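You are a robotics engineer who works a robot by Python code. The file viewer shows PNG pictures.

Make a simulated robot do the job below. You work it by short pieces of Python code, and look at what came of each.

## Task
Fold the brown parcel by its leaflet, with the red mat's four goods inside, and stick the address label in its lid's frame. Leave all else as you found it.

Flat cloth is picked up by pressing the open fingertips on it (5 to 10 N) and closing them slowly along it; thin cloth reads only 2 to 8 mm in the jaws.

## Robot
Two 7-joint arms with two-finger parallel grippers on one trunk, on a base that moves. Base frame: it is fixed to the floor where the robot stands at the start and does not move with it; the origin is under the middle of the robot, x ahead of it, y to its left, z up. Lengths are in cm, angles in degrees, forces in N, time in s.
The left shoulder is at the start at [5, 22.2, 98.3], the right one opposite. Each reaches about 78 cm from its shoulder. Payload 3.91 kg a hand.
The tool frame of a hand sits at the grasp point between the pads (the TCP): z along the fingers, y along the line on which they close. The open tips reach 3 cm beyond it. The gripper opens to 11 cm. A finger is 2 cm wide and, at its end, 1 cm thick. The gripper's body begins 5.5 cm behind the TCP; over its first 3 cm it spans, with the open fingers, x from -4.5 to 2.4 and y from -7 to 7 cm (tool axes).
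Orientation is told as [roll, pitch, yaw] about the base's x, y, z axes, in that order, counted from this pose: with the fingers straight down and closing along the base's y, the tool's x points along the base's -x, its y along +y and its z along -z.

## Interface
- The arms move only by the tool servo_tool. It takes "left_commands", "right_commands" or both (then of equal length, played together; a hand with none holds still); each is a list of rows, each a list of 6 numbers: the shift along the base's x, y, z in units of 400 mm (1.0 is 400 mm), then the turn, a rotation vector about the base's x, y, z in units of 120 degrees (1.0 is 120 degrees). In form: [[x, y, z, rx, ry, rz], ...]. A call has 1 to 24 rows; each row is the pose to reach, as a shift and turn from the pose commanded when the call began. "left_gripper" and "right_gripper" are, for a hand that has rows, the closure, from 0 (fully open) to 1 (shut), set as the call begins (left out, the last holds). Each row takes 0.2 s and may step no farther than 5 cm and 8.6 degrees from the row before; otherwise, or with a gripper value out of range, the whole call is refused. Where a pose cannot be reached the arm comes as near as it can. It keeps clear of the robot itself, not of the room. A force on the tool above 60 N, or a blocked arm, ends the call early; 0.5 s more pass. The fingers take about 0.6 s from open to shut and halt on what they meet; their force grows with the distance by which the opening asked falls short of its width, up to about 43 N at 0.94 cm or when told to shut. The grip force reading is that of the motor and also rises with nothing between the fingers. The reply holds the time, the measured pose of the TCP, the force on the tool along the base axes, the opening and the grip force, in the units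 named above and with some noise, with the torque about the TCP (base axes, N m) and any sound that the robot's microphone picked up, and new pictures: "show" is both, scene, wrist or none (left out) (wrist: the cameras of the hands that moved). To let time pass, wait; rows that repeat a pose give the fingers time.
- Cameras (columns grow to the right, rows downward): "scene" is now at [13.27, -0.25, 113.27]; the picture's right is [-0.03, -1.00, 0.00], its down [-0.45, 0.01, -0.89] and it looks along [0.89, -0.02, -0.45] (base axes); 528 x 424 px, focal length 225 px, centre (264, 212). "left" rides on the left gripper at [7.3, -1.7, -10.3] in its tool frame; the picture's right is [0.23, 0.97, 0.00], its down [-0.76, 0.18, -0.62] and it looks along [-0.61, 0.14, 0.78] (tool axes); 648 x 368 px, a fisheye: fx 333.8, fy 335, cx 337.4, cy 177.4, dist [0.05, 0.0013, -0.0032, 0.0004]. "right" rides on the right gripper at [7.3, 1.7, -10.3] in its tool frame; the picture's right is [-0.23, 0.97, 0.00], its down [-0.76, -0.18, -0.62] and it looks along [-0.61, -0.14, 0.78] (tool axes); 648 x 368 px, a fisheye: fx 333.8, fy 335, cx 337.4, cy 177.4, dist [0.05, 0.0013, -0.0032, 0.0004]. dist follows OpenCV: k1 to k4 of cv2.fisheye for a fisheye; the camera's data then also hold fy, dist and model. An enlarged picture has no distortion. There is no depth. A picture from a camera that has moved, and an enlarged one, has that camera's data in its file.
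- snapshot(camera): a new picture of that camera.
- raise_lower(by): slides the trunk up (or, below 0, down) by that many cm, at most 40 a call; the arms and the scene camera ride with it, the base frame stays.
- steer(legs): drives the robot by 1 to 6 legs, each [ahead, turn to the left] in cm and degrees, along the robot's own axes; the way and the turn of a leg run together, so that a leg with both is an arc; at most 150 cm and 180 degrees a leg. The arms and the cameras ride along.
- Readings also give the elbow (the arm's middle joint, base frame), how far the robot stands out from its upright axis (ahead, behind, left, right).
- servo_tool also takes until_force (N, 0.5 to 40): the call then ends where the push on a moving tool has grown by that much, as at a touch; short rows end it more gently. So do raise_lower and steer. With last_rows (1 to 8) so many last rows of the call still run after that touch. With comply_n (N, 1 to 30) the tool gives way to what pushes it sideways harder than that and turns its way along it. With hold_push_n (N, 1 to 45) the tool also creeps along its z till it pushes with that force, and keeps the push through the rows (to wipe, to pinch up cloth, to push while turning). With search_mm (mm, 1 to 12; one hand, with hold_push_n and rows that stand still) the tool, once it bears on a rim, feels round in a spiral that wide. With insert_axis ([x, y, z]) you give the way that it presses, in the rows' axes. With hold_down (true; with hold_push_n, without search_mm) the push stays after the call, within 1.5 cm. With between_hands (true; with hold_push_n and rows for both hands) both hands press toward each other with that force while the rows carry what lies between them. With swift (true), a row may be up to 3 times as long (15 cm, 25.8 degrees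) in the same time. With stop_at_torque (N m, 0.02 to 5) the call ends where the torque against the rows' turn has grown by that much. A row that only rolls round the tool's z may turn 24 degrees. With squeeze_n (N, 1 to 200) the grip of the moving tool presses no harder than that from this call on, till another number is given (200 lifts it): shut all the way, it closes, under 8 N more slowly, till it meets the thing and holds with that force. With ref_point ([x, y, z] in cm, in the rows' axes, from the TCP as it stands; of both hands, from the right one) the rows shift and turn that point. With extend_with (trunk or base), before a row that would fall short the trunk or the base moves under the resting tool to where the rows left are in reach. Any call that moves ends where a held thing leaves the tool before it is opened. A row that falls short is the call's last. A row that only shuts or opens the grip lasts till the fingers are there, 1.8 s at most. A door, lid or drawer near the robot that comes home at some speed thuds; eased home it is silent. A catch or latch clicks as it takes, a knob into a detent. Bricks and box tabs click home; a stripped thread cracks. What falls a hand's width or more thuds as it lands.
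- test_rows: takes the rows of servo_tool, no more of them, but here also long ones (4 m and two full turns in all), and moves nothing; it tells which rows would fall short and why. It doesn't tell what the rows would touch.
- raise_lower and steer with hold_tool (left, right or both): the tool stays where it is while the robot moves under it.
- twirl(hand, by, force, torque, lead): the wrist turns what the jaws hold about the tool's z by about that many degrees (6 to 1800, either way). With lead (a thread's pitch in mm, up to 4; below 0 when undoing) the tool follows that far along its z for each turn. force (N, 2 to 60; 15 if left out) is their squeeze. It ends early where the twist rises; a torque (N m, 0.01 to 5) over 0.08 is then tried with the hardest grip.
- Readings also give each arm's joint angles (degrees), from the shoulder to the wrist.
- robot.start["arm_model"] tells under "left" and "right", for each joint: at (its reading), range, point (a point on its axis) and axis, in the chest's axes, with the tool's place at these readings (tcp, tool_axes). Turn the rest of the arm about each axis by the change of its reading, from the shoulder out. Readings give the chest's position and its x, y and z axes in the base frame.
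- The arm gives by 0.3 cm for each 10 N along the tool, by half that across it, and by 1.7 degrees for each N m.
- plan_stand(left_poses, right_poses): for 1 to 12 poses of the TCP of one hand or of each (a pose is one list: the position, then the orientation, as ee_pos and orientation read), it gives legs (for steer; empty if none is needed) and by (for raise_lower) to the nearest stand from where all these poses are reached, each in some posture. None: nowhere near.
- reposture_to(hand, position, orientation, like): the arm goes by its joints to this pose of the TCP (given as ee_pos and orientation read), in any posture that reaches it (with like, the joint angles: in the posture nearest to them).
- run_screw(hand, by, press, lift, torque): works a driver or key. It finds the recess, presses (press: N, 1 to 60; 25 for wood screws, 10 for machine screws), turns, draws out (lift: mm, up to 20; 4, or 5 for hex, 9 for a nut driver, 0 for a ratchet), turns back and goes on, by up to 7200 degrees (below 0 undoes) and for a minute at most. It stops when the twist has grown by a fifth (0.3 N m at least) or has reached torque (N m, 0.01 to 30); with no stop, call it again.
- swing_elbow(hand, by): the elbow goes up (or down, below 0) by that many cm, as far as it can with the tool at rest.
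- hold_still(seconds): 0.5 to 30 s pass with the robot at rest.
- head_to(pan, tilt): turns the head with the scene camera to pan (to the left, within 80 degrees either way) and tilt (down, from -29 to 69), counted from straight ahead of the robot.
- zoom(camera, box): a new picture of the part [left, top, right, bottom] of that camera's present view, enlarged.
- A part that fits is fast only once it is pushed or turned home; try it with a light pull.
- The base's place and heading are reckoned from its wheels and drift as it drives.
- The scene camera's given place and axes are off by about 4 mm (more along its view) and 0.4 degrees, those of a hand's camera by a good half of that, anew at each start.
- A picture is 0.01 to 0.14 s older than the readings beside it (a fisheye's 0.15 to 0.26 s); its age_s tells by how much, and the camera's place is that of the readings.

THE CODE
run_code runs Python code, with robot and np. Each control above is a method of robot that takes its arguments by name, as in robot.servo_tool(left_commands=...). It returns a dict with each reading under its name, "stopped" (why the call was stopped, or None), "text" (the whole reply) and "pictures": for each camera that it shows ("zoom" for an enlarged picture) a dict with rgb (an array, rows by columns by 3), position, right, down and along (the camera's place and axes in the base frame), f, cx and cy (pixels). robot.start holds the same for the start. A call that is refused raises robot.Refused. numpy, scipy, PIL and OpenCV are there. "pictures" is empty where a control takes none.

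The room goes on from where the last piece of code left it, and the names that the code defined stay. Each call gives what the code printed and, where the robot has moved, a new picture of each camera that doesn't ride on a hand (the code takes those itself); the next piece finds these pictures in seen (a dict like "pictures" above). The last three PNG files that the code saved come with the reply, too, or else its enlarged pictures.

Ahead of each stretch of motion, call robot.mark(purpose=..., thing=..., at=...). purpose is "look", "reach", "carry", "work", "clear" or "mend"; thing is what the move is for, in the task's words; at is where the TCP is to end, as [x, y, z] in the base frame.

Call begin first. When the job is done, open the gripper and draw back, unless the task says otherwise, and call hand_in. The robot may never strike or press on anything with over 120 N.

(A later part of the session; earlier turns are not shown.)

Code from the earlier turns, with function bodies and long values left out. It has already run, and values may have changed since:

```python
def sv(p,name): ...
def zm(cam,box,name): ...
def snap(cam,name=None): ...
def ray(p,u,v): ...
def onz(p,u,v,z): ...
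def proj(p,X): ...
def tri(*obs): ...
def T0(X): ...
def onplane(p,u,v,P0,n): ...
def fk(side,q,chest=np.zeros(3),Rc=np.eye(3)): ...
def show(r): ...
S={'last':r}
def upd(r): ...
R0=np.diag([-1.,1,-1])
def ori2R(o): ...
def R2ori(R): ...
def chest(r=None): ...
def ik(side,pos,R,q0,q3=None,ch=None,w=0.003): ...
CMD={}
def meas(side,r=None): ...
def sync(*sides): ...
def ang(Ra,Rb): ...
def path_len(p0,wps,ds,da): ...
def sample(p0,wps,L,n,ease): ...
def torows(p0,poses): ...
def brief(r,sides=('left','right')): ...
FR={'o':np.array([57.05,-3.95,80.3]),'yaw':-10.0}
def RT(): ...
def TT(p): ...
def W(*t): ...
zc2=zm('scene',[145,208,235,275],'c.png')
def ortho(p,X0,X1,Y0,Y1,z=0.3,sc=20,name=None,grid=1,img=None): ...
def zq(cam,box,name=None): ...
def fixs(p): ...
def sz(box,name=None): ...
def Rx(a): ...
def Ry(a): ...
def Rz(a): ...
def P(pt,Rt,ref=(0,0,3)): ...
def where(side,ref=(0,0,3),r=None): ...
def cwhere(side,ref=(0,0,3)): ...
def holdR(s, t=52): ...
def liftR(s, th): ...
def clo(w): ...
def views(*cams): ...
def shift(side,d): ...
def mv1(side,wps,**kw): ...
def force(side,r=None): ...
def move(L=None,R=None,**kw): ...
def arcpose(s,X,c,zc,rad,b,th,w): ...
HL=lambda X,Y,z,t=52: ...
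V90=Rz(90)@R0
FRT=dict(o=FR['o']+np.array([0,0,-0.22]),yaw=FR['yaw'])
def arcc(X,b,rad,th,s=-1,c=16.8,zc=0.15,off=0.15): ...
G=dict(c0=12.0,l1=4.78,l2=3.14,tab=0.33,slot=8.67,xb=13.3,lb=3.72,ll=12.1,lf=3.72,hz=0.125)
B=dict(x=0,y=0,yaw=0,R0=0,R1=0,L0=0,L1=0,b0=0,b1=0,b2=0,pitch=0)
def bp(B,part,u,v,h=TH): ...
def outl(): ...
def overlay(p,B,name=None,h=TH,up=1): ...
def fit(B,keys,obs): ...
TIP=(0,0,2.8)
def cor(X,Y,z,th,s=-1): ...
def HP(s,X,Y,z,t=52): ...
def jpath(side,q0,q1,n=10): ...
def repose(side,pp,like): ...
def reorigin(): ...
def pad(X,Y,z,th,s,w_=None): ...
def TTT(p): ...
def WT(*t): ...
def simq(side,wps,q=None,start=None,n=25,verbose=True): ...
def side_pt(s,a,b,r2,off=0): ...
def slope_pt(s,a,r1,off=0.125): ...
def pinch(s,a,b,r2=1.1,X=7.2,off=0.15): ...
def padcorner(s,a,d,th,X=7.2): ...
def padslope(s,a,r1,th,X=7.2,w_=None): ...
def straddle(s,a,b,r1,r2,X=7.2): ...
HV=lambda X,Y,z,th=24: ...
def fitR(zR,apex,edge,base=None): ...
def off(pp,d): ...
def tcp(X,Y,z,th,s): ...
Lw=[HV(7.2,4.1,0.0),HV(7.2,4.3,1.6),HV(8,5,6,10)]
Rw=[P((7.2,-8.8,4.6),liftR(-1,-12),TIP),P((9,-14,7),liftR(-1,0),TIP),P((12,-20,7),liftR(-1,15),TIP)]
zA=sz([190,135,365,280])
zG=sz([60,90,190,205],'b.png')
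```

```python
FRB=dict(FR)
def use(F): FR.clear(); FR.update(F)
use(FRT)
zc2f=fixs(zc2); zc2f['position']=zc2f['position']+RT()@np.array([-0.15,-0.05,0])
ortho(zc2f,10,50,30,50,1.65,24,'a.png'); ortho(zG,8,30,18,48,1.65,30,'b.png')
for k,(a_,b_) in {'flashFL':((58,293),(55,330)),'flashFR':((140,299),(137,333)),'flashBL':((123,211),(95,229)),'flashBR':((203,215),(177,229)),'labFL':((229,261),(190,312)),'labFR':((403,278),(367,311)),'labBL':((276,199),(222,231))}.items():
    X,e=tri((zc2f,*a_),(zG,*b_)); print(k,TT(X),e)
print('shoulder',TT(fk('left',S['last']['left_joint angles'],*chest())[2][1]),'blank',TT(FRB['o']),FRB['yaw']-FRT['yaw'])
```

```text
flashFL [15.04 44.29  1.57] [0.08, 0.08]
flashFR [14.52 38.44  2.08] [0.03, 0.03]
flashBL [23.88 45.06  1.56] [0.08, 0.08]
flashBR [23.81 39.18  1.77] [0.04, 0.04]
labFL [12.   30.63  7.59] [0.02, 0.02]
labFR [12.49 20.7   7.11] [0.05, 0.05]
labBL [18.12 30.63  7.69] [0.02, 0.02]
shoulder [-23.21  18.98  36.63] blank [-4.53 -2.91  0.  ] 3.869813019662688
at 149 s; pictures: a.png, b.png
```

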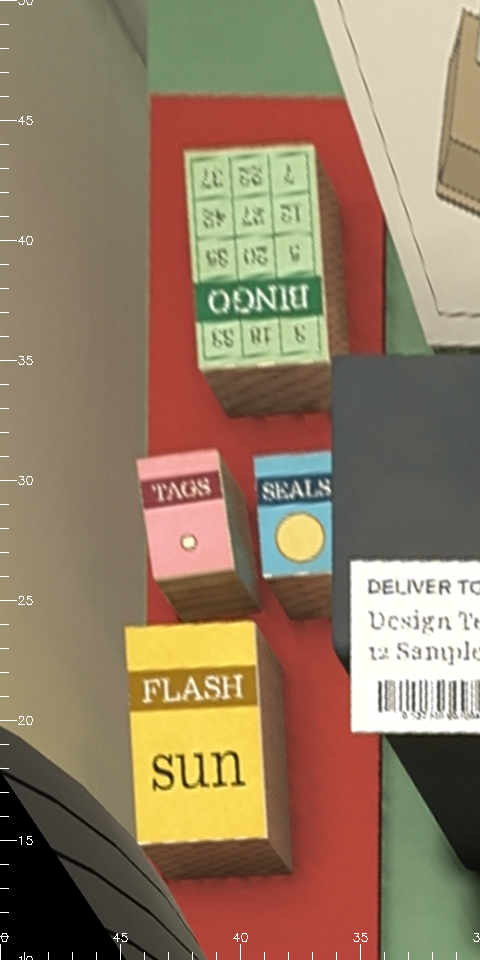

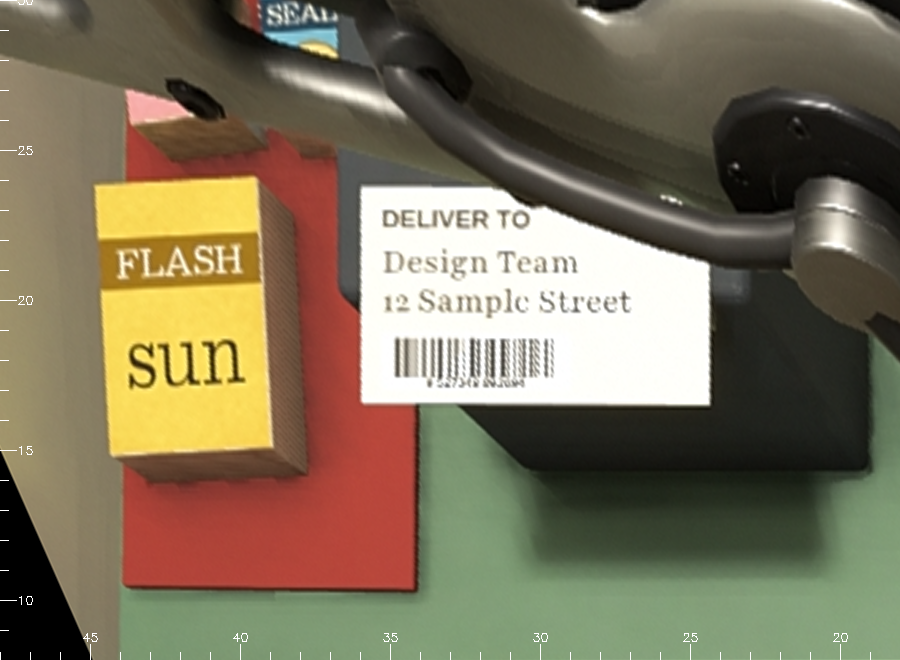

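```python
def PB(pt,Rt,ref=TIP):
    Rb=Rz(FRB['yaw']); Rw=Rb@Rt; return (Rb@np.array(pt,float)+FRB['o']-Rw@np.array(ref,float),Rw)
def fw(t,yaw=0): return Rz(yaw)@Ry(-t)@R0   # fingers lean ahead by t, closing across
print(fw(25))
gB=P((37.8,39.2,0.65),fw(28,4),TIP)
gP=P((28.8,39.9,0.6),fw(18,5.5),TIP)
gF=P((19.45,41.85,0.45),Rz(3.5)@Rx(6)@V90,TIP)
def above(pp,h,back=0): return (pp[0]+np.array([0,0,h])+RT()@np.array([-back,0,0]),pp[1])
pB=PB((5.8,-3.8,0.75),fw(28)); pP=PB((7.3,4.2,0.7),fw(18,90)); pF=PB((7.3,-3.8,1.95),Rx(6)@V90)
q0=np.array(S['last']['left_joint angles'])
for zz in (None,44,50):
    q=q0 if zz is None else ik('left',CMD['left'][0],CMD['left'][1],q0,zz+80.3,w=0.0005)[0]
    print('--',zz,q.round())
    st=CMD['left']
    for name,wps in (('toB',[P((18,25,12),fw(15),TIP),above(gB,7,4),gB]),('B in',[above(gB,10,6),above(pB,11),pB]),('toP',[above(pB,11),above(gP,10,3),gP]),('P in',[above(gP,10,3),above(pP,11),pP]),('toF',[above(pP,11),above(gF,10),gF]),('F in',[above(gF,10),above(pF,9),pF])):
        print(name,end=' '); q=simq('left',wps,q=q,start=st,n=14); st=wps[-1]
```

```text
[[-0.91  0.    0.42]
 [ 0.    1.    0.  ]
 [-0.42  0.   -0.91]]
-- None [  90.   34. -110.  126. -104.   64.  -82.]
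toB left q [  74.   39.  -96.   41.  -90.   42. -172.] elbow(T) [-0. 36. 30.] outermost [-8. 45. 39.] min z 29.7 handle 13.8 err 0.48 0.8
B in left q [  70.    1. -112.  117. -141.   97.  -54.] elbow(T) [ 5. 18. 26.] outermost [-8. 45. 36.] min z 26.0 handle 12.3 err 0.0 0.0
toP left q [  74.   54.  -95.   63.  -96.   53. -162.] elbow(T) [-5. 42. 31.] outermost [-10.  46.  36.] min z 28.4 handle 9.8 err 0.0 0.0
P in left q [  69.   12.  -99.  106. -110.  100.   10.] elbow(T) [ 4. 24. 26.] outermost [-9. 45. 35.] min z 25.8 handle 10.9 err 0.0 0.0
toF left q [  70.   60.  -87.   72. -101.   74.  -72.] elbow(T) [-8. 44. 31.] outermost [-9. 45. 34.] min z 28.0 handle 8.5 err 0.0 0.0
F in left q [  70.    6.  -96.  101. -110.   92.   11.] elbow(T) [ 5. 20. 26.] outermost [-9. 45. 34.] min z 26.3 handle 10.2 err 0.0 0.0
-- 44 [ 108.   25. -129.  126.  -97.   45.  -78.]
toB left q [  74.   39.  -96.   41.  -90.   42. -172.] elbow(T) [-0. 36. 30.] outermost [-6. 42. 45.] min z 29.7 handle 13.8 err 0.48 0.8
B in left q [  71.    1. -112.  117. -141.   97.  -54.] elbow(T) [ 5. 18. 26.] outermost [-8. 45. 36.] min z 26.0 handle 12.3 err 0.0 0.0
toP left q [  74.   54.  -95.   63.  -96.   53. -162.] elbow(T) [-5. 42. 31.] outermost [-10.  46.  36.] min z 28.4 handle 9.8 err 0.0 0.0
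P in left q [  69.   12.  -99.  106. -110.  100.   10.] elbow(T) [ 4. 24. 26.] outermost [-9. 45. 35.] min z 25.9 handle 10.9 err 0.0 0.0
toF left q [  70.   60.  -87.   72. -101.   74.  -72.] elbow(T) [-8. 44. 31.] outermost [-9. 45. 34.] min z 28.0 handle 8.5 err 0.0 0.0
F in left q [  70.    6.  -96.  101. -110.   92.   11.] elbow(T) [ 5. 20. 26.] outermost [-9. 45. 34.] min z 26.3 handle 10.2 err 0.0 0.0
-- 50 [ 120.   13. -142.  126.  -90.   28.  -77.]
toB left q [  74.   39.  -96.   41.  -90.   42. -172.] elbow(T) [-0. 36. 30.] outermost [-6. 42. 46.] min z 29.7 handle 13.8 err 0.48 0.8
B in left q [  71.    1. -112.  117. -141.   97.  -54.] elbow(T) [ 5. 18. 26.] outermost [-8. 45. 36.] min z 26.0 handle 12.3 err 0.0 0.0
toP left q [  74.   54.  -95.   63.  -96.   53. -162.] elbow(T) [-5. 42. 31.] outermost [-10.  46.  36.] min z 28.4 handle 9.8 err 0.0 0.0
P in left q [  69.   12.  -99.  106. -110.  100.   10.] elbow(T) [ 4. 24. 26.] outermost [-9. 45. 35.] min z 25.9 handle 10.9 err 0.0 0.0
toF left q [  70.   60.  -87.   72. -101.   74.  -72.] elbow(T) [-8. 44. 31.] outermost [-9. 45. 34.] min z 28.0 handle 8.5 err 0.0 0.0
F in left q [  70.    6.  -96.  101. -110.   92.   11.] elbow(T) [ 5. 20. 26.] outermost [-9. 45. 34.] min z 26.3 handle 10.2 err 0.0 0.0
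at 149 s; pictures: none, as the robot has not moved
```

```python
def fw2(t,yaw=0): return Rz(yaw)@Ry(-t)@Rz(180)@R0
gB=P((37.8,39.2,0.65),fw2(26,4),TIP)
gP=P((28.8,39.9,0.6),fw2(10,5.5),TIP)
gF=P((19.45,41.85,0.45),Rz(3.5)@Rx(6)@V90,TIP)
pB=PB((5.8,-3.8,0.75),fw2(26)); pP=PB((7.3,4.2,0.7),fw2(10,-90)); pF=PB((7.3,-3.8,1.95),Rx(6)@V90)
def trips(q,st):
    m1=P((22,8,12),Rx(0)@Rz(95)@R0,TIP); m2=P((31,24,12.5),fw2(12,-20),TIP)
    for name,wps in (('toB',[m1,m2,above(gB,9,3),gB]),('B in',[above(gB,10,3),P((30,22,12),fw2(26,4),TIP),P((20,5,11),fw2(26,4),TIP),above(pB,5),pB]),
      ('toP',[above(pB,6),P((20,6,11),fw2(20,4),TIP),P((28,25,11.5),fw2(10,4),TIP),above(gP,9),gP]),('P in',[above(gP,10),P((28,25,11.5),fw2(10,0),TIP),P((17,8,10),fw2(10,-50),TIP),above(pP,5),pP]),
      ('toF',[above(pP,6),P((18,8,11),V90,TIP),P((24,25,11.5),V90,TIP),above(gF,10),gF]),('F in',[above(gF,10),P((24,25,11.5),Rx(6)@V90,TIP),P((15,3,10),Rx(6)@V90,TIP),above(pF,4),pF])):
        print(name,end=' '); q=simq('left',wps,q=q,start=st,n=16); st=wps[-1]
for zz in (None,44,50):
    q=q0 if zz is None else ik('left',CMD['left'][0],CMD['left'][1],q0,zz+80.3,w=0.0005)[0]
    print('--',zz,q.round()); trips(q,CMD['left'])
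```

```text
-- None [  90.   34. -110.  126. -104.   64.  -82.]
toB left q [ 75.  35. -98.  31. -82.  44.  -0.] elbow(T) [ 1. 35. 30.] outermost [-3. 41. 36.] min z 29.6 handle 14.3 err 0.0 0.0
B in left q [  76.    0. -115.  117. -135.   91.  129.] elbow(T) [ 5. 17. 28.] outermost [-3. 41. 36.] min z 28.5 handle 14.3 err 0.0 0.0
toP left q [ 76.  47. -97.  52. -89.  61.  11.] elbow(T) [-2. 40. 31.] outermost [-3. 41. 35.] min z 30.9 handle 11.8 err 0.0 0.0
P in left q [  78.   32. -109.  121. -114.   65.    8.] elbow(T) [ 2. 33. 30.] outermost [-3. 41. 36.] min z 30.5 handle 12.7 err 0.0 0.0
toF left q [  81.   59. -106.   72.  -93.   68.  -71.] elbow(T) [-7. 44. 34.] outermost [-8. 45. 36.] min z 32.8 handle 11.2 err 0.0 0.0
F in left q [  81.    4. -107.  101. -101.   81.   14.] elbow(T) [ 6. 19. 31.] outermost [-8. 45. 37.] min z 31.4 handle 12.7 err 0.0 0.0
-- 44 [ 108.   25. -129.  126.  -97.   45.  -78.]
toB left q [  82.   33. -127.   31.  -54.   38.   -4.] elbow(T) [ 2. 34. 32.] outermost [-1. 39. 41.] min z 31.9 handle 18.0 err 0.0 0.0
B in left q [ 104.  -19. -133.  117. -119.   64.  150.] elbow(T) [ 4.  8. 42.] outermost [-1. 38. 41.] min z 36.9 handle 18.8 err 0.0 0.0
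toP left q [  90.   43. -129.   52.  -65.   51.    8.] elbow(T) [-1. 38. 35.] outermost [-2. 40. 40.] min z 35.4 handle 16.4 err 0.0 0.0
P in left q [  99.   21. -131.  121. -108.   44.   18.] elbow(T) [ 5. 28. 40.] outermost [-2. 40. 40.] min z 37.9 handle 17.8 err 0.0 0.0
toF left q [  96.   55. -132.   72.  -80.   59.  -72.] elbow(T) [-5. 42. 37.] outermost [-7. 44. 41.] min z 37.3 handle 15.4 err 0.0 0.0
F in left q [  99.   -5. -124.  101.  -85.   61.   15.] elbow(T) [ 6. 15. 40.] outermost [-7. 44. 41.] min z 39.2 handle 16.9 err 0.0 0.0
-- 50 [ 120.   13. -142.  126.  -90.   28.  -77.]
toB left q [  84.   31. -135.   31.  -46.   37.   -6.] elbow(T) [ 3. 33. 32.] outermost [-1. 38. 42.] min z 32.4 handle 18.7 err 0.0 0.0
B in left q [ 104.  -19. -133.  117. -119.   64.  150.] elbow(T) [ 4.  8. 42.] outermost [-1. 38. 44.] min z 37.8 handle 20.1 err 0.0 0.0
toP left q [  90.   43. -129.   52.  -65.   51.    8.] elbow(T) [-1. 38. 35.] outermost [-2. 40. 40.] min z 35.4 handle 16.4 err 0.0 0.0
P in left q [  99.   21. -131.  121. -108.   44.   18.] elbow(T) [ 5. 28. 40.] outermost [-2. 40. 40.] min z 37.9 handle 17.8 err 0.0 0.0
toF left q [  96.   55. -132.   72.  -80.   59.  -72.] elbow(T) [-5. 42. 37.] outermost [-7. 44. 41.] min z 37.3 handle 15.4 err 0.0 0.0
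F in left q [  99.   -5. -124.  101.  -85.   61.   15.] elbow(T) [ 6. 15. 40.] outermost [-7. 44. 41.] min z 39.2 handle 16.9 err 0.0 0.0
at 149 s; pictures: none, as the robot has not moved
```

```python
use(FRB)
# reference points on the blank and the table from this stand
k=1.9
fit(B,['x','y','yaw'],[(zA,('base',12,0),(90/k,716/k)),(zA,('base',-12,0),(727/k,674/k)),(zA,('b2',11.7,G['lf']),(135/k,61/k)),(zA,('b2',-11.7,G['lf']),(604/k,38/k))])
Bprev=dict(B)
robot.mark(purpose='reach',thing="the red mat's goods, a stand clear of the wall",at=(CMD['left'][0]+Rz(-10)@np.array([4,-7.6,0])).tolist())
r=upd(robot.steer(legs=[[-14.5,0],[10.2,-45],[10.2,45]])); sync(); brief(r); print(r['robot x, y, heading'],TTT(r['chest position']))
zA=sz([150,125,345,280]); overlay(zA,B,'a.png',up=1.9);
```

```text
{'x': 0.0, 'y': -0.06, 'yaw': 0.04} res 0.02
t 154.1 stopped: None
  left T [11.36 -2.45  8.66] ori [-10.1, 0.1, -6.4] F [-0.7 -0.4  0.5] M [-0.01, 0.01, 0.0] w 0.01 g 0.0 elb [13. 29. 36.] q [  90.   34. -110.  126. -104.   64.  -82.]
  right T [ 14.94 -28.56   9.52] ori [15.0, 0.1, -6.3] F [-0.3  0.4  0.5] M [-0.01, -0.02, 0.03] w 3.22 g 0.0 elb [ -3. -55.  32.] q [  75.   62.  -91.  119.  -93.   70. -128.]
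  >> stops so far: 1, the hardest at 84 N
[30.47, -10.17, -10.0] [-24.4  -10.55  36.71]
at 154 s; pictures: scene, a.png
```

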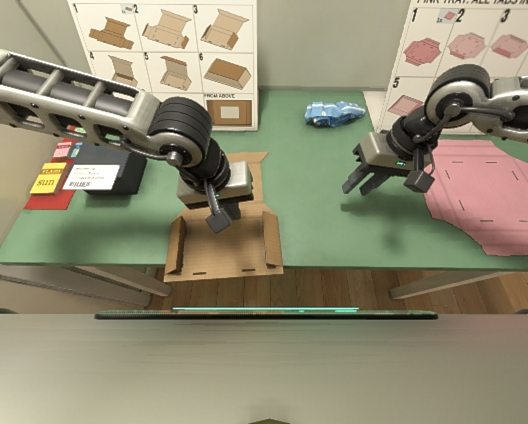

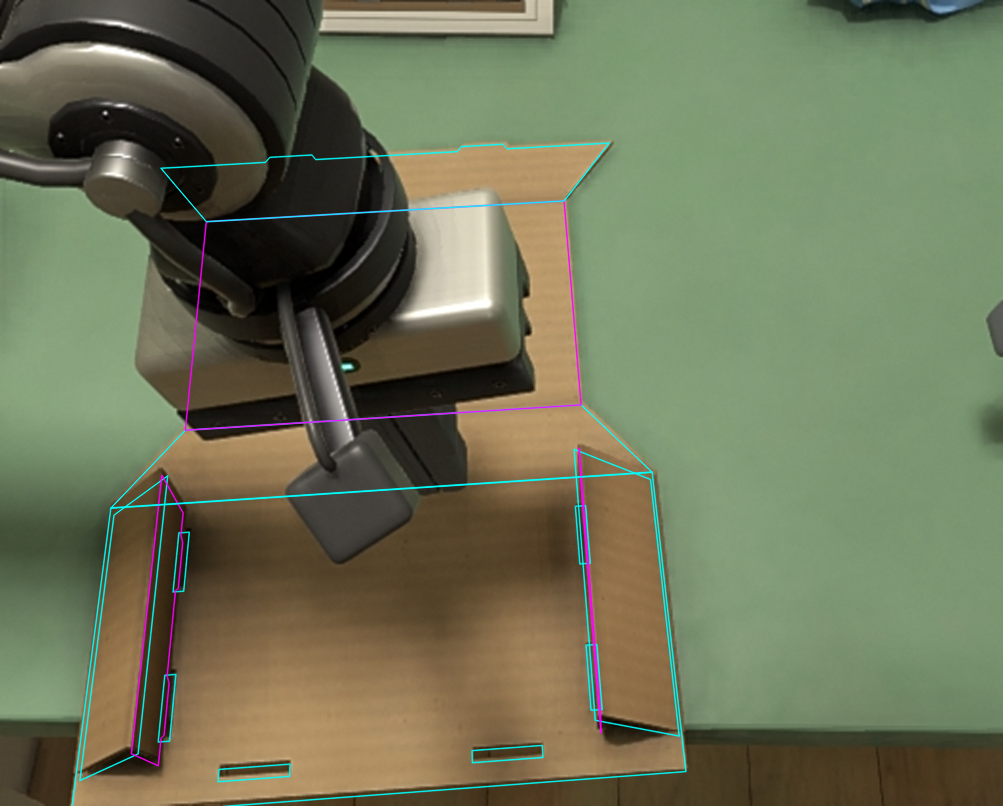

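```python
use(FRT)
q0=np.array(S['last']['left_joint angles'])
gB=P((37.8,39.2,0.65),fw2(26,4),TIP); gP=P((28.8,39.9,0.6),fw2(12,5.5),TIP); gF=P((19.45,41.85,0.45),Rz(3.5)@Rx(6)@V90,TIP)
pB=PB((5.8,-3.8,0.75),fw2(26)); pP=PB((7.3,4.2,0.7),fw2(12,-90))
trips(q0,CMD['left'])
move(L=gB,test=True);move(L=gP,test=True)
for uv in [(93,130),(258,131),(257,5)]: print(TT(onz(seen['scene'],*uv,FR['o'][2])))
```

```text
toB left q [ 74.  45. -98.  35. -75.  43. -10.] elbow(T) [ 2. 31. 30.] outermost [-3. 36. 36.] min z 30.1 handle 16.6 err 0.0 0.0
B in left q [  69.   13. -117.  133. -146.   99.  131.] elbow(T) [ 8. 17. 25.] outermost [-4. 37. 37.] min z 25.4 handle 16.4 err 0.0 0.0
toP left q [ 74.  58. -96.  55. -86.  57.   2.] elbow(T) [-3. 36. 32.] outermost [-4. 37. 36.] min z 27.4 handle 14.2 err 0.0 0.0
P in left q [  73.   52. -109.  134. -121.   63.    2.] elbow(T) [-0. 34. 30.] outermost [-4. 37. 36.] min z 30.4 handle 14.6 err 0.0 0.0
toF left q [  80.   69. -105.   71.  -92.   66.  -82.] elbow(T) [-7. 39. 34.] outermost [-9. 40. 36.] min z 32.5 handle 13.2 err 0.0 0.0
F in left q [  78.   18. -107.  120. -109.   84.   19.] elbow(T) [ 9. 19. 30.] outermost [-9. 40. 36.] min z 30.1 handle 14.0 err 0.0 0.0
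every row is in reach
left hand would fall short: row 10, 11, 12, 13, 14, 15, 16, 17, 18, 19, 20, 21, 22, 23, 24 (row 10: joint 7 at its end (1 is at the shoulder); short by 3.6 cm and 13.0 degrees; another posture of the arm reaches the last pose; with extend_with the robot looks for a place from which the rows are in reach)
[38.02 38.63  0.  ]
[37.34 -9.24  0.  ]
[117.8   -8.26   0.  ]
at 154 s; pictures: scene
```

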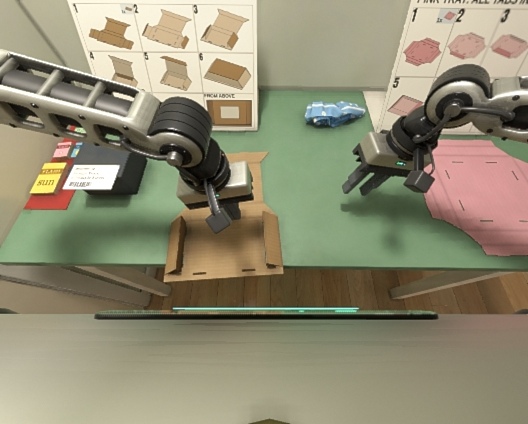

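```python
Lw=[P((14,0,11),Rz(40)@R0,TIP),P((23,10,12.5),Rz(100)@R0,TIP),P((30,25,12.5),fw2(14,-20),TIP),above(gB,9,4),above(gB,4.5,2)]
simq('left',Lw); move(L=Lw,test=True)
robot.mark(purpose='reach',thing='bingo pack on the red mat',at=gB[0].tolist())
r=move(L=Lw,left_gripper=clo(7.2),da=8.0,ds=4.0,ease=False,hold=1)
pl=snap('left','a.png'); ortho(pl,22,48,30,48,1.5,30,'b.png');
```

```text
left q [  83.   55. -105.   53.  -81.   45.    1.] elbow(T) [-1. 35. 34.] outermost [-4. 37. 37.] min z 33.8 handle 16.4 err 0.0 0.0
every row is in reach
t 160.1 stopped: None
  left T [34.32 39.1   7.63] ori [-0.1, 26.0, 174.2] F [ 0.7 -0.2  0.3] M [0.03, 0.01, 0.04] w 7.21 g 0.1 elb [-1. 35. 34.] q [  81.   56. -102.   54.  -83.   45.    2.]
  >> left joints allow a turn about the tool's z of: [170.0, -170.0]
  >> stops so far: 1, the hardest at 84 N
at 160 s; pictures: scene, a.png, b.png
```

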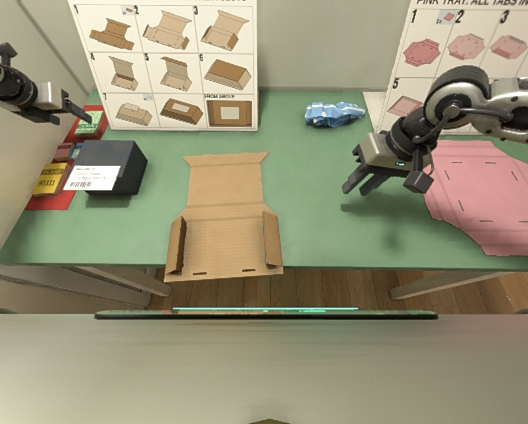

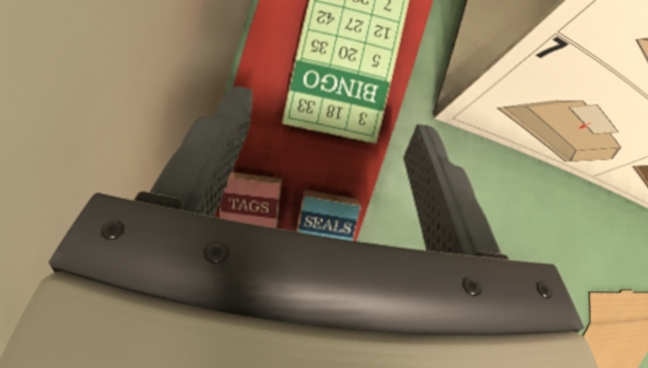

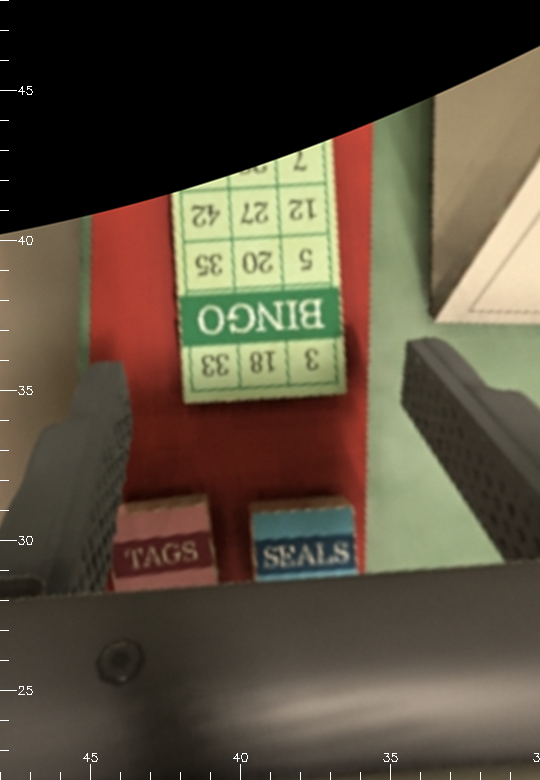

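```python
gB=P((38.1,39.35,0.72),fw2(26,3.5),TIP)
r=move(L=gB,n=4,hold=0)
r=move(L=gB,n=1,hold=1,left_gripper=1,squeeze_n=25)
print(where('left',TIP))
pl=snap('left','a.png')
```

```text
t 161.3 stopped: None
  left T [36.66 39.32  3.18] ori [0.0, 25.9, 173.5] F [ 0.5 -0.2  0.3] M [0.07, 0.0, 0.01] w 7.21 g 0.1 elb [ 2. 31. 30.] q [ 73.  44. -97.  32. -75.  44. -12.]
  >> left joints allow a turn about the tool's z of: [160.0, -190.0]
  >> stops so far: 1, the hardest at 84 N
t 162.4 stopped: None
  left T [36.65 39.32  3.18] ori [-0.1, 25.9, 173.5] F [ 0.2 -0.1  0.2] M [0.01, 0.01, -0.03] w 5.33 g 21.9 elb [ 2. 31. 30.] q [ 73.  44. -97.  32. -75.  44. -12.]
  >> left joints allow a turn about the tool's z of: [160.0, -190.0]
  >> stops so far: 1, the hardest at 84 N
[37.87 39.4   0.66]
at 162 s; pictures: scene, a.png
```

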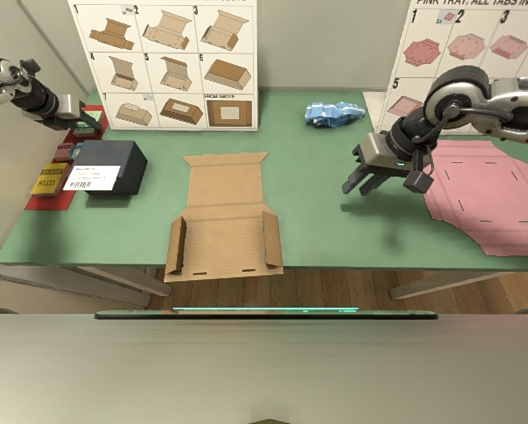

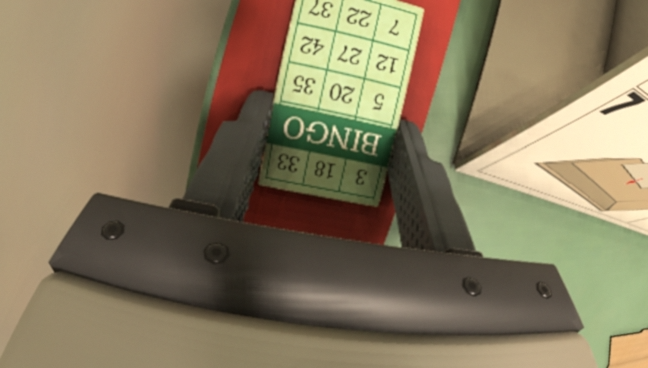

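```python
pB=PB((7.3,-1.95,0.82),fw2(26,-90))
Lw=[above(gB,2.5,1),P((32,38.5,10),fw2(26,3.5),TIP),P((28,27,11.5),fw2(26,-10),TIP),P((15,6,10),fw2(26,-55),TIP),above(pB,5.5),above(pB,2.2)]
simq('left',Lw); move(L=Lw,test=True)
robot.mark(purpose='carry',thing='bingo pack into the parcel',at=pB[0].tolist())
r=move(L=Lw,ds=4.0,hold=1)
zA=sz([150,180,300,290]); use(FRB); overlay(zA,B,'a.png',up=1.6); pl=snap('left'); overlay(pl,B,'b.png',up=1.5); use(FRT)
```

```text
left q [  77.   49. -112.  134. -122.   48.    7.] elbow(T) [ 1. 33. 31.] outermost [-9. 39. 37.] min z 31.4 handle 15.2 err 0.0 0.0
every row is in reach
t 167.2 stopped: None
  left T [ 2.56 -3.15  5.5 ] ori [-0.2, 26.0, 83.8] F [-0.4 -0.8 -0.5] M [0.01, -0.02, 0.0] w 5.33 g 21.9 elb [ 2. 33. 32.] q [  80.   48. -115.  135. -123.   47.    9.]
  >> left joints allow a turn about the tool's z of: [210.0, -180.0]
  >> stops so far: 1, the hardest at 84 N
at 167 s; pictures: scene, a.png, b.png
```

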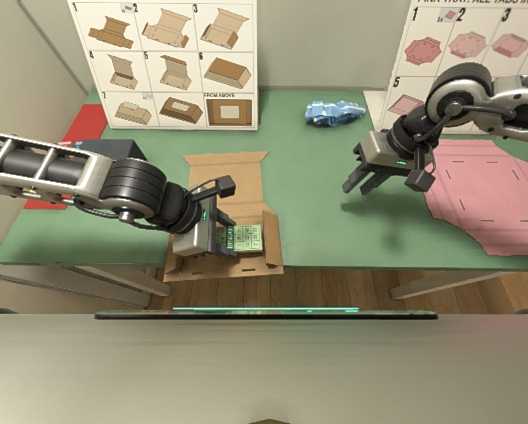

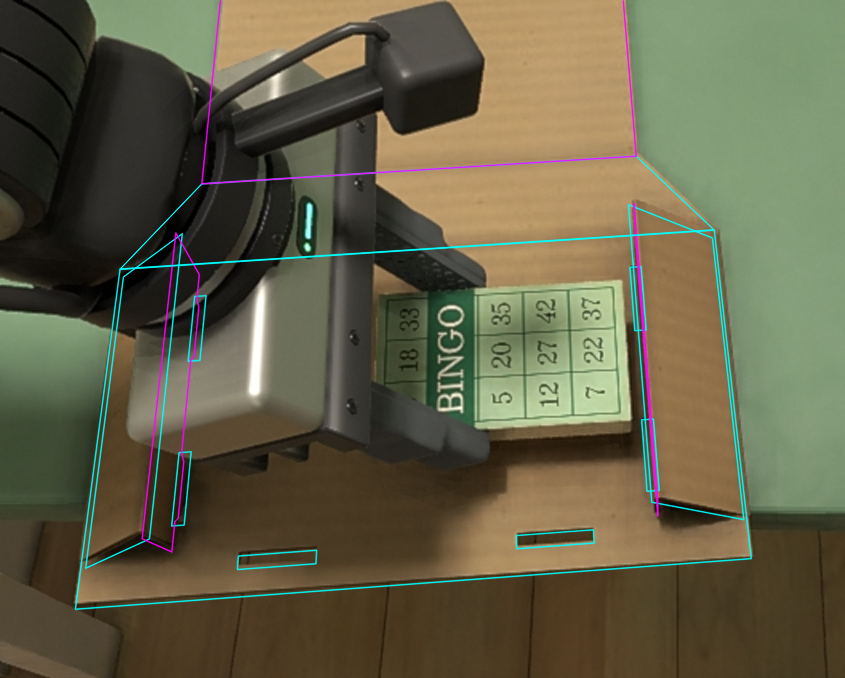

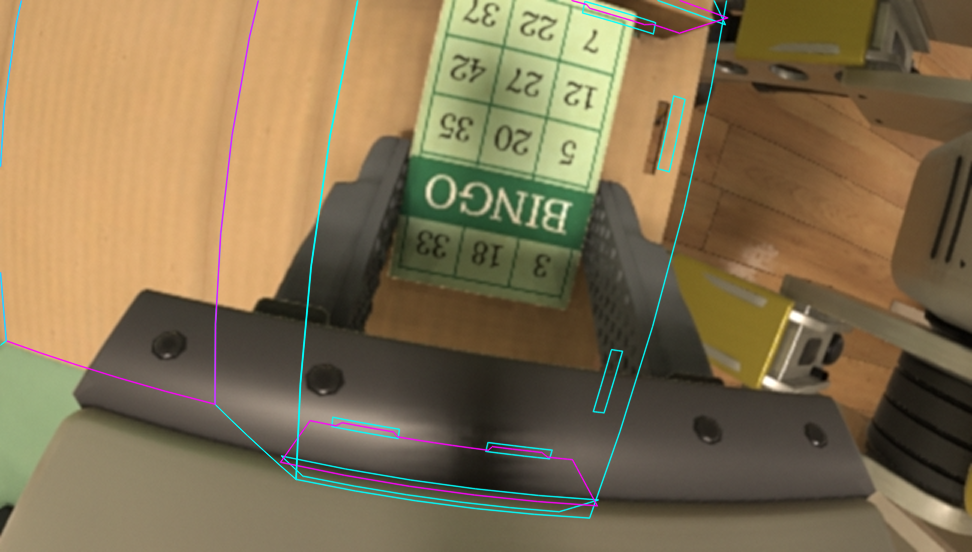

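```python
pB=PB((7.3,-1.9,0.74),fw2(26,-90))
r=move(L=pB,n=4,hold=1)
robot.mark(purpose='clear',thing='bingo pack',at=above(pB,6)[0].tolist())
r=move(L=pB,n=1,left_gripper=clo(7.2),squeeze_n=200,quiet=True)
r=move(L=above(pB,5.5),n=3,ease=False,quiet=True)
gP=P((28.7,39.95,0.5),fw2(12,5.5),TIP)
Lw=[P((15,7,11),fw2(20,-55),TIP),P((27,26,11.5),fw2(12,-8),TIP),above(gP,9.5,0),above(gP,4.2,0.5)]
simq('left',Lw)
robot.mark(purpose='reach',thing='the two small packs on the red mat',at=gP[0].tolist())
r=move(L=Lw,ds=4.0,hold=2,left_gripper=clo(9.8))
pl=snap('left','a.png'); ortho(pl,20,40,30,48,1.5,36,'b.png');
zA=sz([150,180,300,290]); use(FRB); overlay(zA,B,'c.png',up=1.6); use(FRT)
```

```text
t 168.5 stopped: None
  left T [ 2.68 -3.03  3.16] ori [-0.3, 26.1, 83.9] F [-0.5 -0.8  0.4] M [0.02, 0.01, 0.0] w 5.33 g 21.9 elb [ 2. 32. 31.] q [  78.   47. -117.  132. -127.   45.   10.]
  >> left joints allow a turn about the tool's z of: [210.0, -180.0]
  >> stops so far: 1, the hardest at 84 N
left q [  87.   62. -109.   62.  -81.   58.    4.] elbow(T) [-3. 37. 35.] outermost [-6. 38. 38.] min z 35.2 handle 16.0 err 0.0 0.0
t 174.6 stopped: None
  left T [27.28 39.99  7.16] ori [0.1, 12.0, 175.7] F [-0.1 -0.9 -0.1] M [0.02, -0.01, 0.0] w 9.8 g 0.0 elb [-4. 37. 35.] q [  86.   63. -107.   62.  -83.   59.    5.]
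  >> left joints allow a turn about the tool's z of: [170.0, -170.0]
  >> stops so far: 1, the hardest at 84 N
at 175 s; pictures: scene, a.png, b.png, c.png
```

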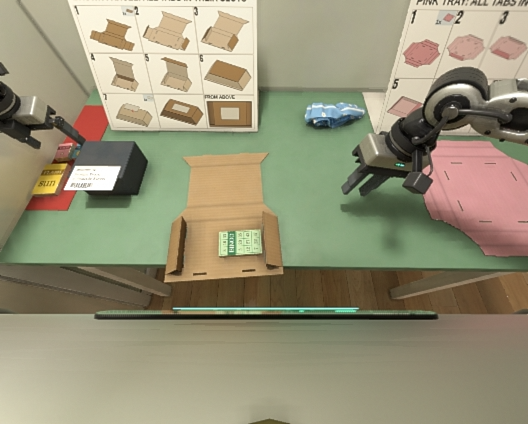

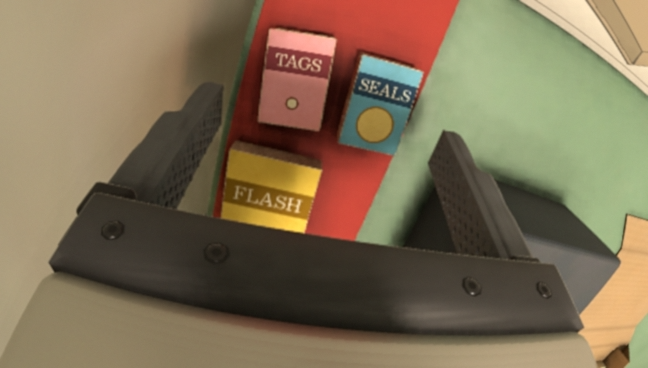

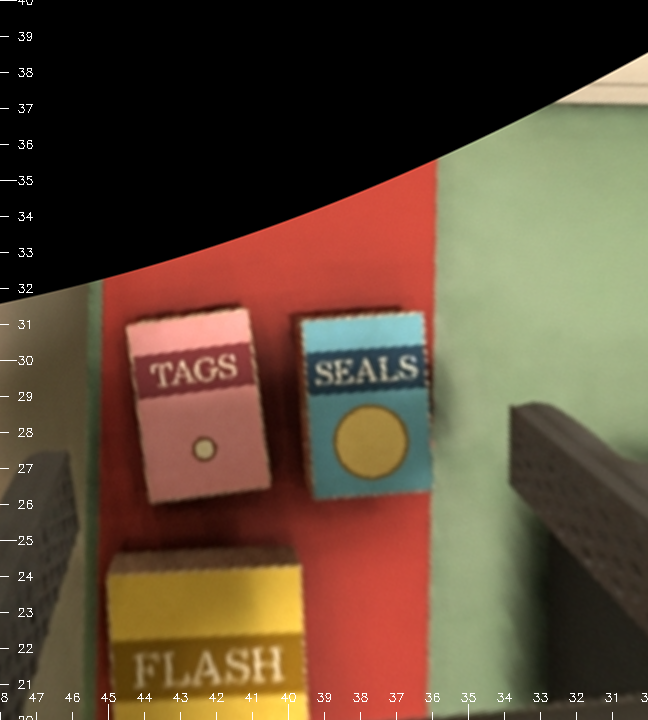

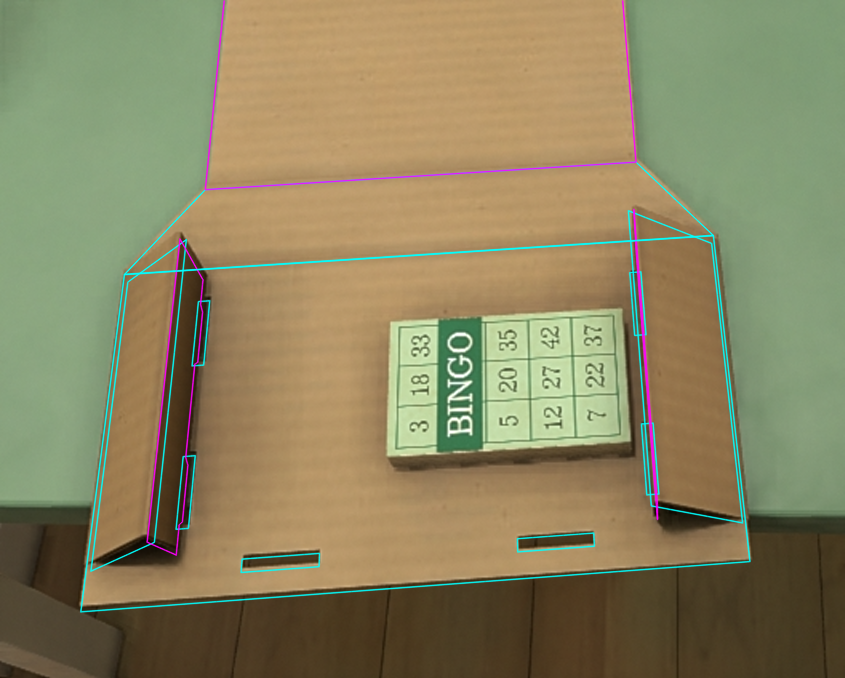

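```python
gP=P((28.9,40.15,0.52),fw2(12,5.5),TIP)
r=move(L=gP,n=4,quiet=True)
r=move(L=gP,n=1,hold=2,left_gripper=1,squeeze_n=18)
print(where('left',TIP))
pl=snap('left','a.png')
```

```text
t 181.3 stopped: None
  left T [28.04 40.13  3.26] ori [0.2, 12.1, 175.7] F [-0.1 -1.5  0. ] M [0.04, 0.02, 0.01] w 6.7 g 15.3 elb [-2. 36. 33.] q [  79.   58. -106.   54.  -80.   54.    1.]
  >> left joints allow a turn about the tool's z of: [170.0, -170.0]
  >> stops so far: 1, the hardest at 84 N
[28.62 40.18  0.52]
at 181 s; pictures: scene, a.png
```

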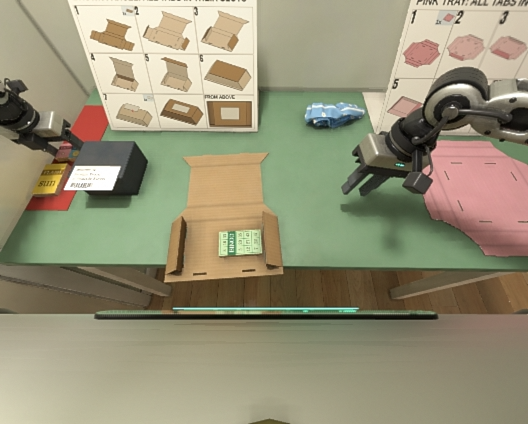

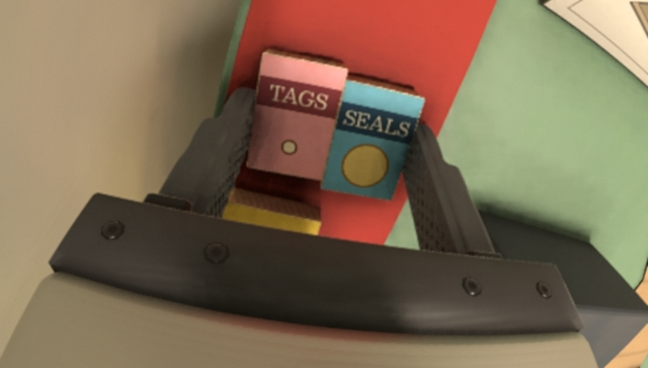

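```python
pP=PB((7.3,4.95,0.62),fw2(12,-90))
Lw=[above(gP,3),above(gP,9.8),P((26,26,11.5),fw2(12,-10),TIP),P((13,9,10),fw2(12,-60),TIP),above(pP,5.5),above(pP,3.7)]
simq('left',Lw)
robot.mark(purpose='carry',thing='the two small packs into the parcel',at=pP[0].tolist())
r=move(L=Lw,ds=3.8,hold=1)
zA=sz([150,180,300,290]); use(FRB); overlay(zA,B,'a.png',up=1.6); pl=snap('left'); overlay(pl,B,'b.png',up=1.5); use(FRT)
```

```text
left q [  85.   54. -114.  138. -115.   62.    3.] elbow(T) [-0. 34. 34.] outermost [-6. 38. 38.] min z 34.2 handle 15.8 err 0.0 0.0
t 186.1 stopped: None
  left T [2.3  3.26 7.  ] ori [-0.2, 12.1, 83.8] F [ 0.3 -0.6 -0.1] M [0.03, 0.01, -0.01] w 6.7 g 15.9 elb [ 0. 34. 35.] q [  88.   54. -118.  139. -114.   60.    4.]
  >> left joints allow a turn about the tool's z of: [190.0, -170.0]
  >> stops so far: 1, the hardest at 84 N
at 187 s; pictures: scene, a.png, b.png
```

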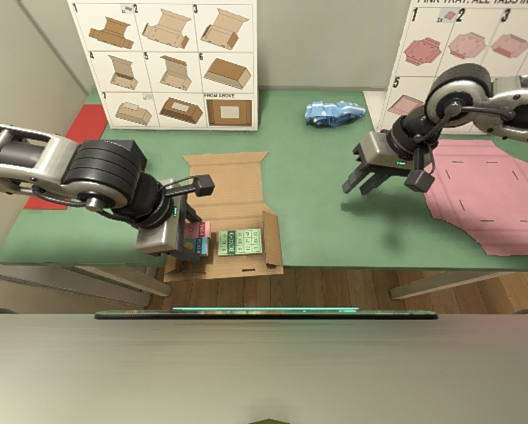

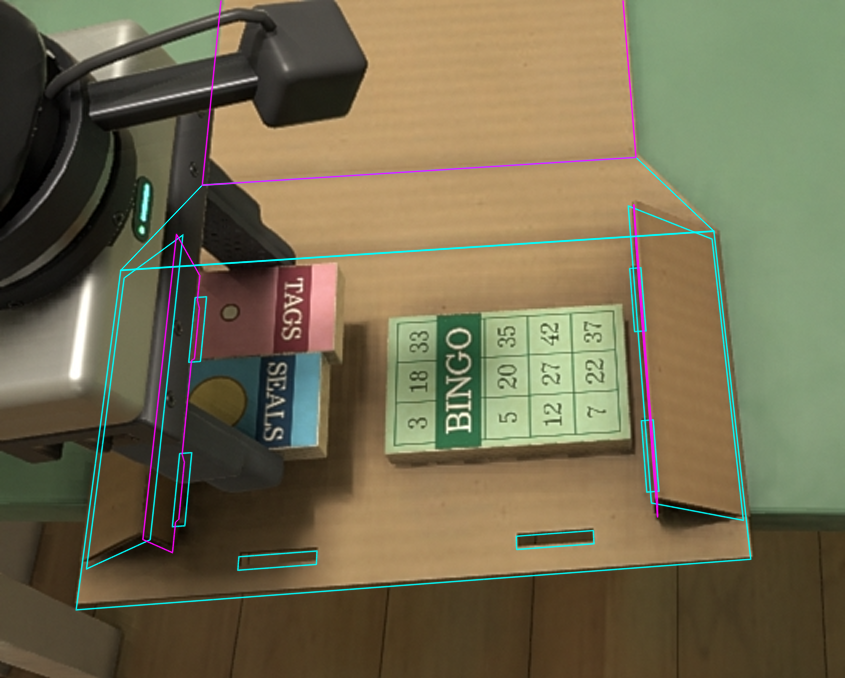

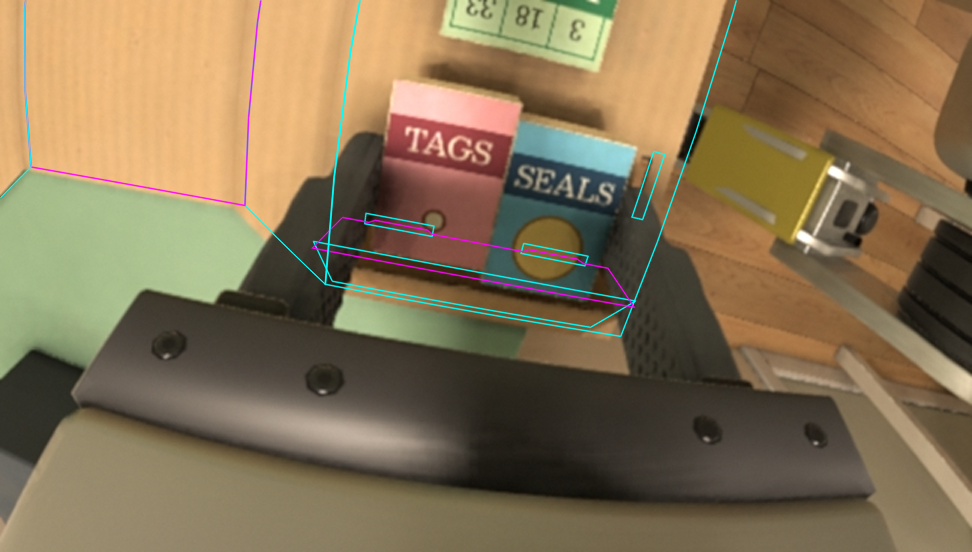

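```python
use(FRB); print(TT(onz(zA,337/1.6,263/1.6,FR['o'][2]+5.3))); use(FRT)
r=move(L=pP,n=5,hold=1)
robot.mark(purpose='clear',thing='the two small packs',at=above(pP,6)[0].tolist())
r=move(L=pP,n=1,left_gripper=clo(8.2),squeeze_n=200,quiet=True)
r=move(L=above(pP,5.5),n=3,ease=False,quiet=True)
gF=P((19.8,42.05,0.42),fw2(4,3.5),TIP)
Lw=[P((14,10,10.5),fw2(8,-60),TIP),P((22,27,11.5),fw2(4,-10),TIP),P((21,41,10.5),fw2(4,3.5),TIP),above(gF,4.2,0)]
simq('left',Lw)
robot.mark(purpose='reach',thing='flash cards on the red mat',at=gF[0].tolist())
r=move(L=Lw,ds=3.8,hold=2,left_gripper=clo(7.2))
pl=snap('left','a.png'); ortho(pl,10,30,30,48,1.5,36,'b.png');
zA=sz([150,180,300,290]); use(FRB); overlay(zA,B,'c.png',up=1.6); use(FRT)
```

```text
[10.46  2.09  5.3 ]
t 190.0 stopped: None
  left T [2.23 3.14 3.15] ori [-0.2, 12.1, 83.8] F [-0.8  0.4  0.5] M [0.02, 0.02, -0.01] w 6.7 g 16.4 elb [ 0. 34. 33.] q [  82.   52. -120.  135. -122.   57.    5.]
  >> left joints allow a turn about the tool's z of: [190.0, -180.0]
  >> stops so far: 1, the hardest at 84 N
left q [  92.   73. -114.   73.  -83.   65.    2.] elbow(T) [-9. 39. 36.] outermost [-9. 39. 37.] min z 36.3 handle 14.9 err 0.0 0.0
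t 196.0 stopped: None
  left T [19.28 42.18  7.39] ori [-0.2, 4.0, 173.4] F [ 0.6 -0.4  0.5] M [-0.01, -0.04, 0.0] w 7.2 g 0.1 elb [-9. 40. 36.] q [  90.   74. -112.   74.  -84.   66.    3.]
  >> left joints allow a turn about the tool's z of: [170.0, -170.0]
  >> stops so far: 1, the hardest at 84 N
at 196 s; pictures: scene, a.png, b.png, c.png
```

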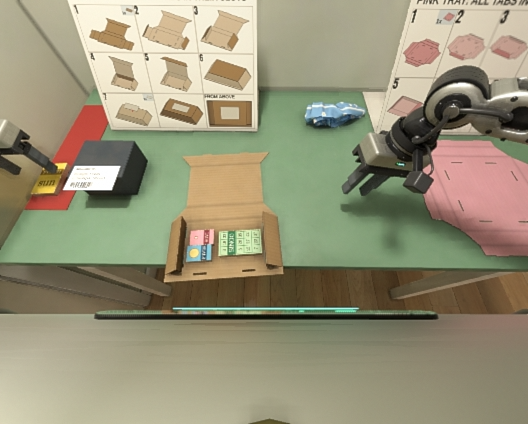

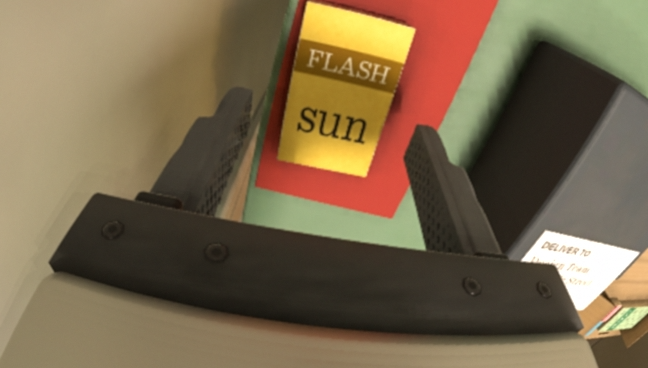

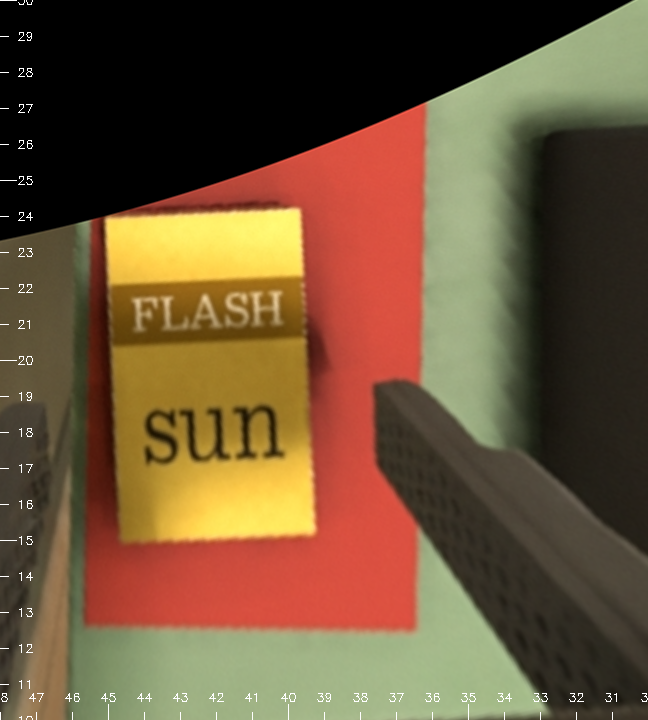

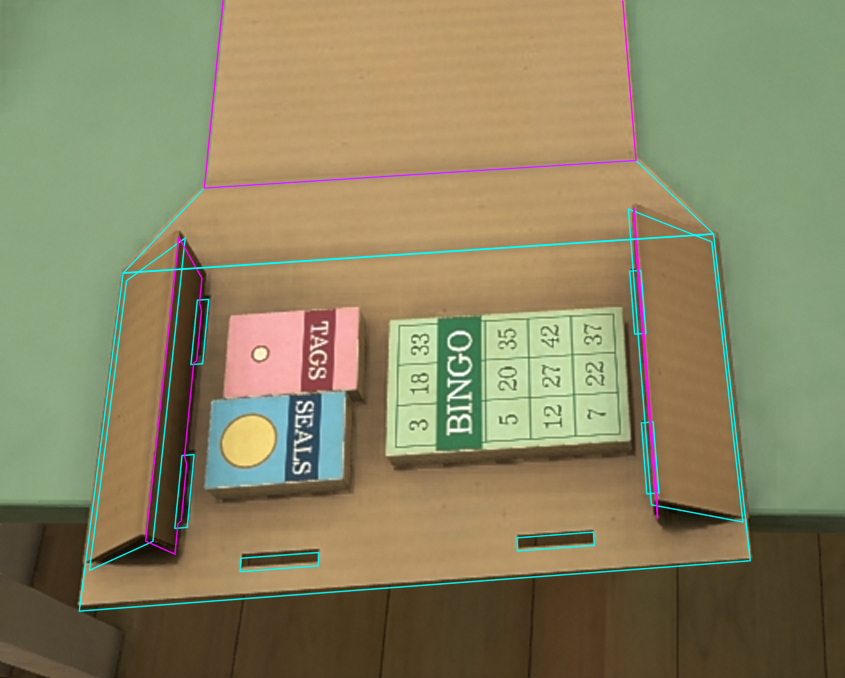

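```python
gF=P((19.75,42.15,0.42),fw2(4,2.5),TIP)
r=move(L=gF,n=4,quiet=True)
r=move(L=gF,n=1,hold=1,left_gripper=1,squeeze_n=25)
pF=PB((7.3,-3.2,1.9),fw2(4,-90))
if 5.0<r['left_gripper_width']<5.6:
    Lw=[above(gF,3),above(gF,10),P((21,28,11.5),fw2(4,-10),TIP),P((12,6,10),fw2(4,-60),TIP),above(pF,4.5),above(pF,1.0)]
    robot.mark(purpose='carry',thing='flash cards into the parcel',at=pF[0].tolist())
    r=move(L=Lw,ds=3.8)
    r=move(L=above(pF,-0.3),n=5,ease=False,until_force=3)
    use(FRB); print(where('left',TIP)); use(FRT)
zA=sz([150,180,300,290]); use(FRB); overlay(zA,B,'a.png',up=1.6); pl=snap('left','b.png'); use(FRT)
```

```text
t 198.5 stopped: None
  left T [19.27 42.18  3.25] ori [-0.2, 4.0, 172.3] F [-0.2 -0.1  0. ] M [0.0, -0.05, 0.02] w 5.3 g 21.9 elb [-8. 39. 35.] q [  84.   71. -112.   70.  -82.   59.    0.]
  >> left joints allow a turn about the tool's z of: [170.0, -170.0]
  >> stops so far: 1, the hardest at 84 N
t 203.5 stopped: None
  left T [ 2.79 -5.43  5.75] ori [-0.2, 4.1, 83.8] F [ 1.  -0.3 -0.5] M [0.03, -0.01, 0.0] w 5.3 g 21.8 elb [ 8. 22. 35.] q [  88.   25. -115.  128. -109.   67.   21.]
  >> left joints allow a turn about the tool's z of: [210.0, -180.0]
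  >> stops so far: 1, the hardest at 84 N
t 205.2 stopped: stopped in row 5 (left hand): the force on the tool changed by as much as was asked; the commanded pose now lies on the row's line, as far along as the tool got
  left T [ 2.8  -5.57  4.48] ori [-0.2, 4.0, 83.8] F [-0.8 -0.  -0.4] M [0.04, -0.05, -0.02] w 5.3 g 20.9 elb [ 8. 22. 34.] q [  87.   25. -116.  127. -111.   67.   21.]
  >> left joints allow a turn about the tool's z of: [210.0, -180.0]
  >> stops so far: 1, the hardest at 84 N
  >> stopped in row 5 (left hand): the force on the tool changed by as much as was asked; the commanded pose now lies on the row's line, as far along as the tool got
[ 7.15 -3.34  1.69]
at 205 s; pictures: scene, a.png, b.png
```

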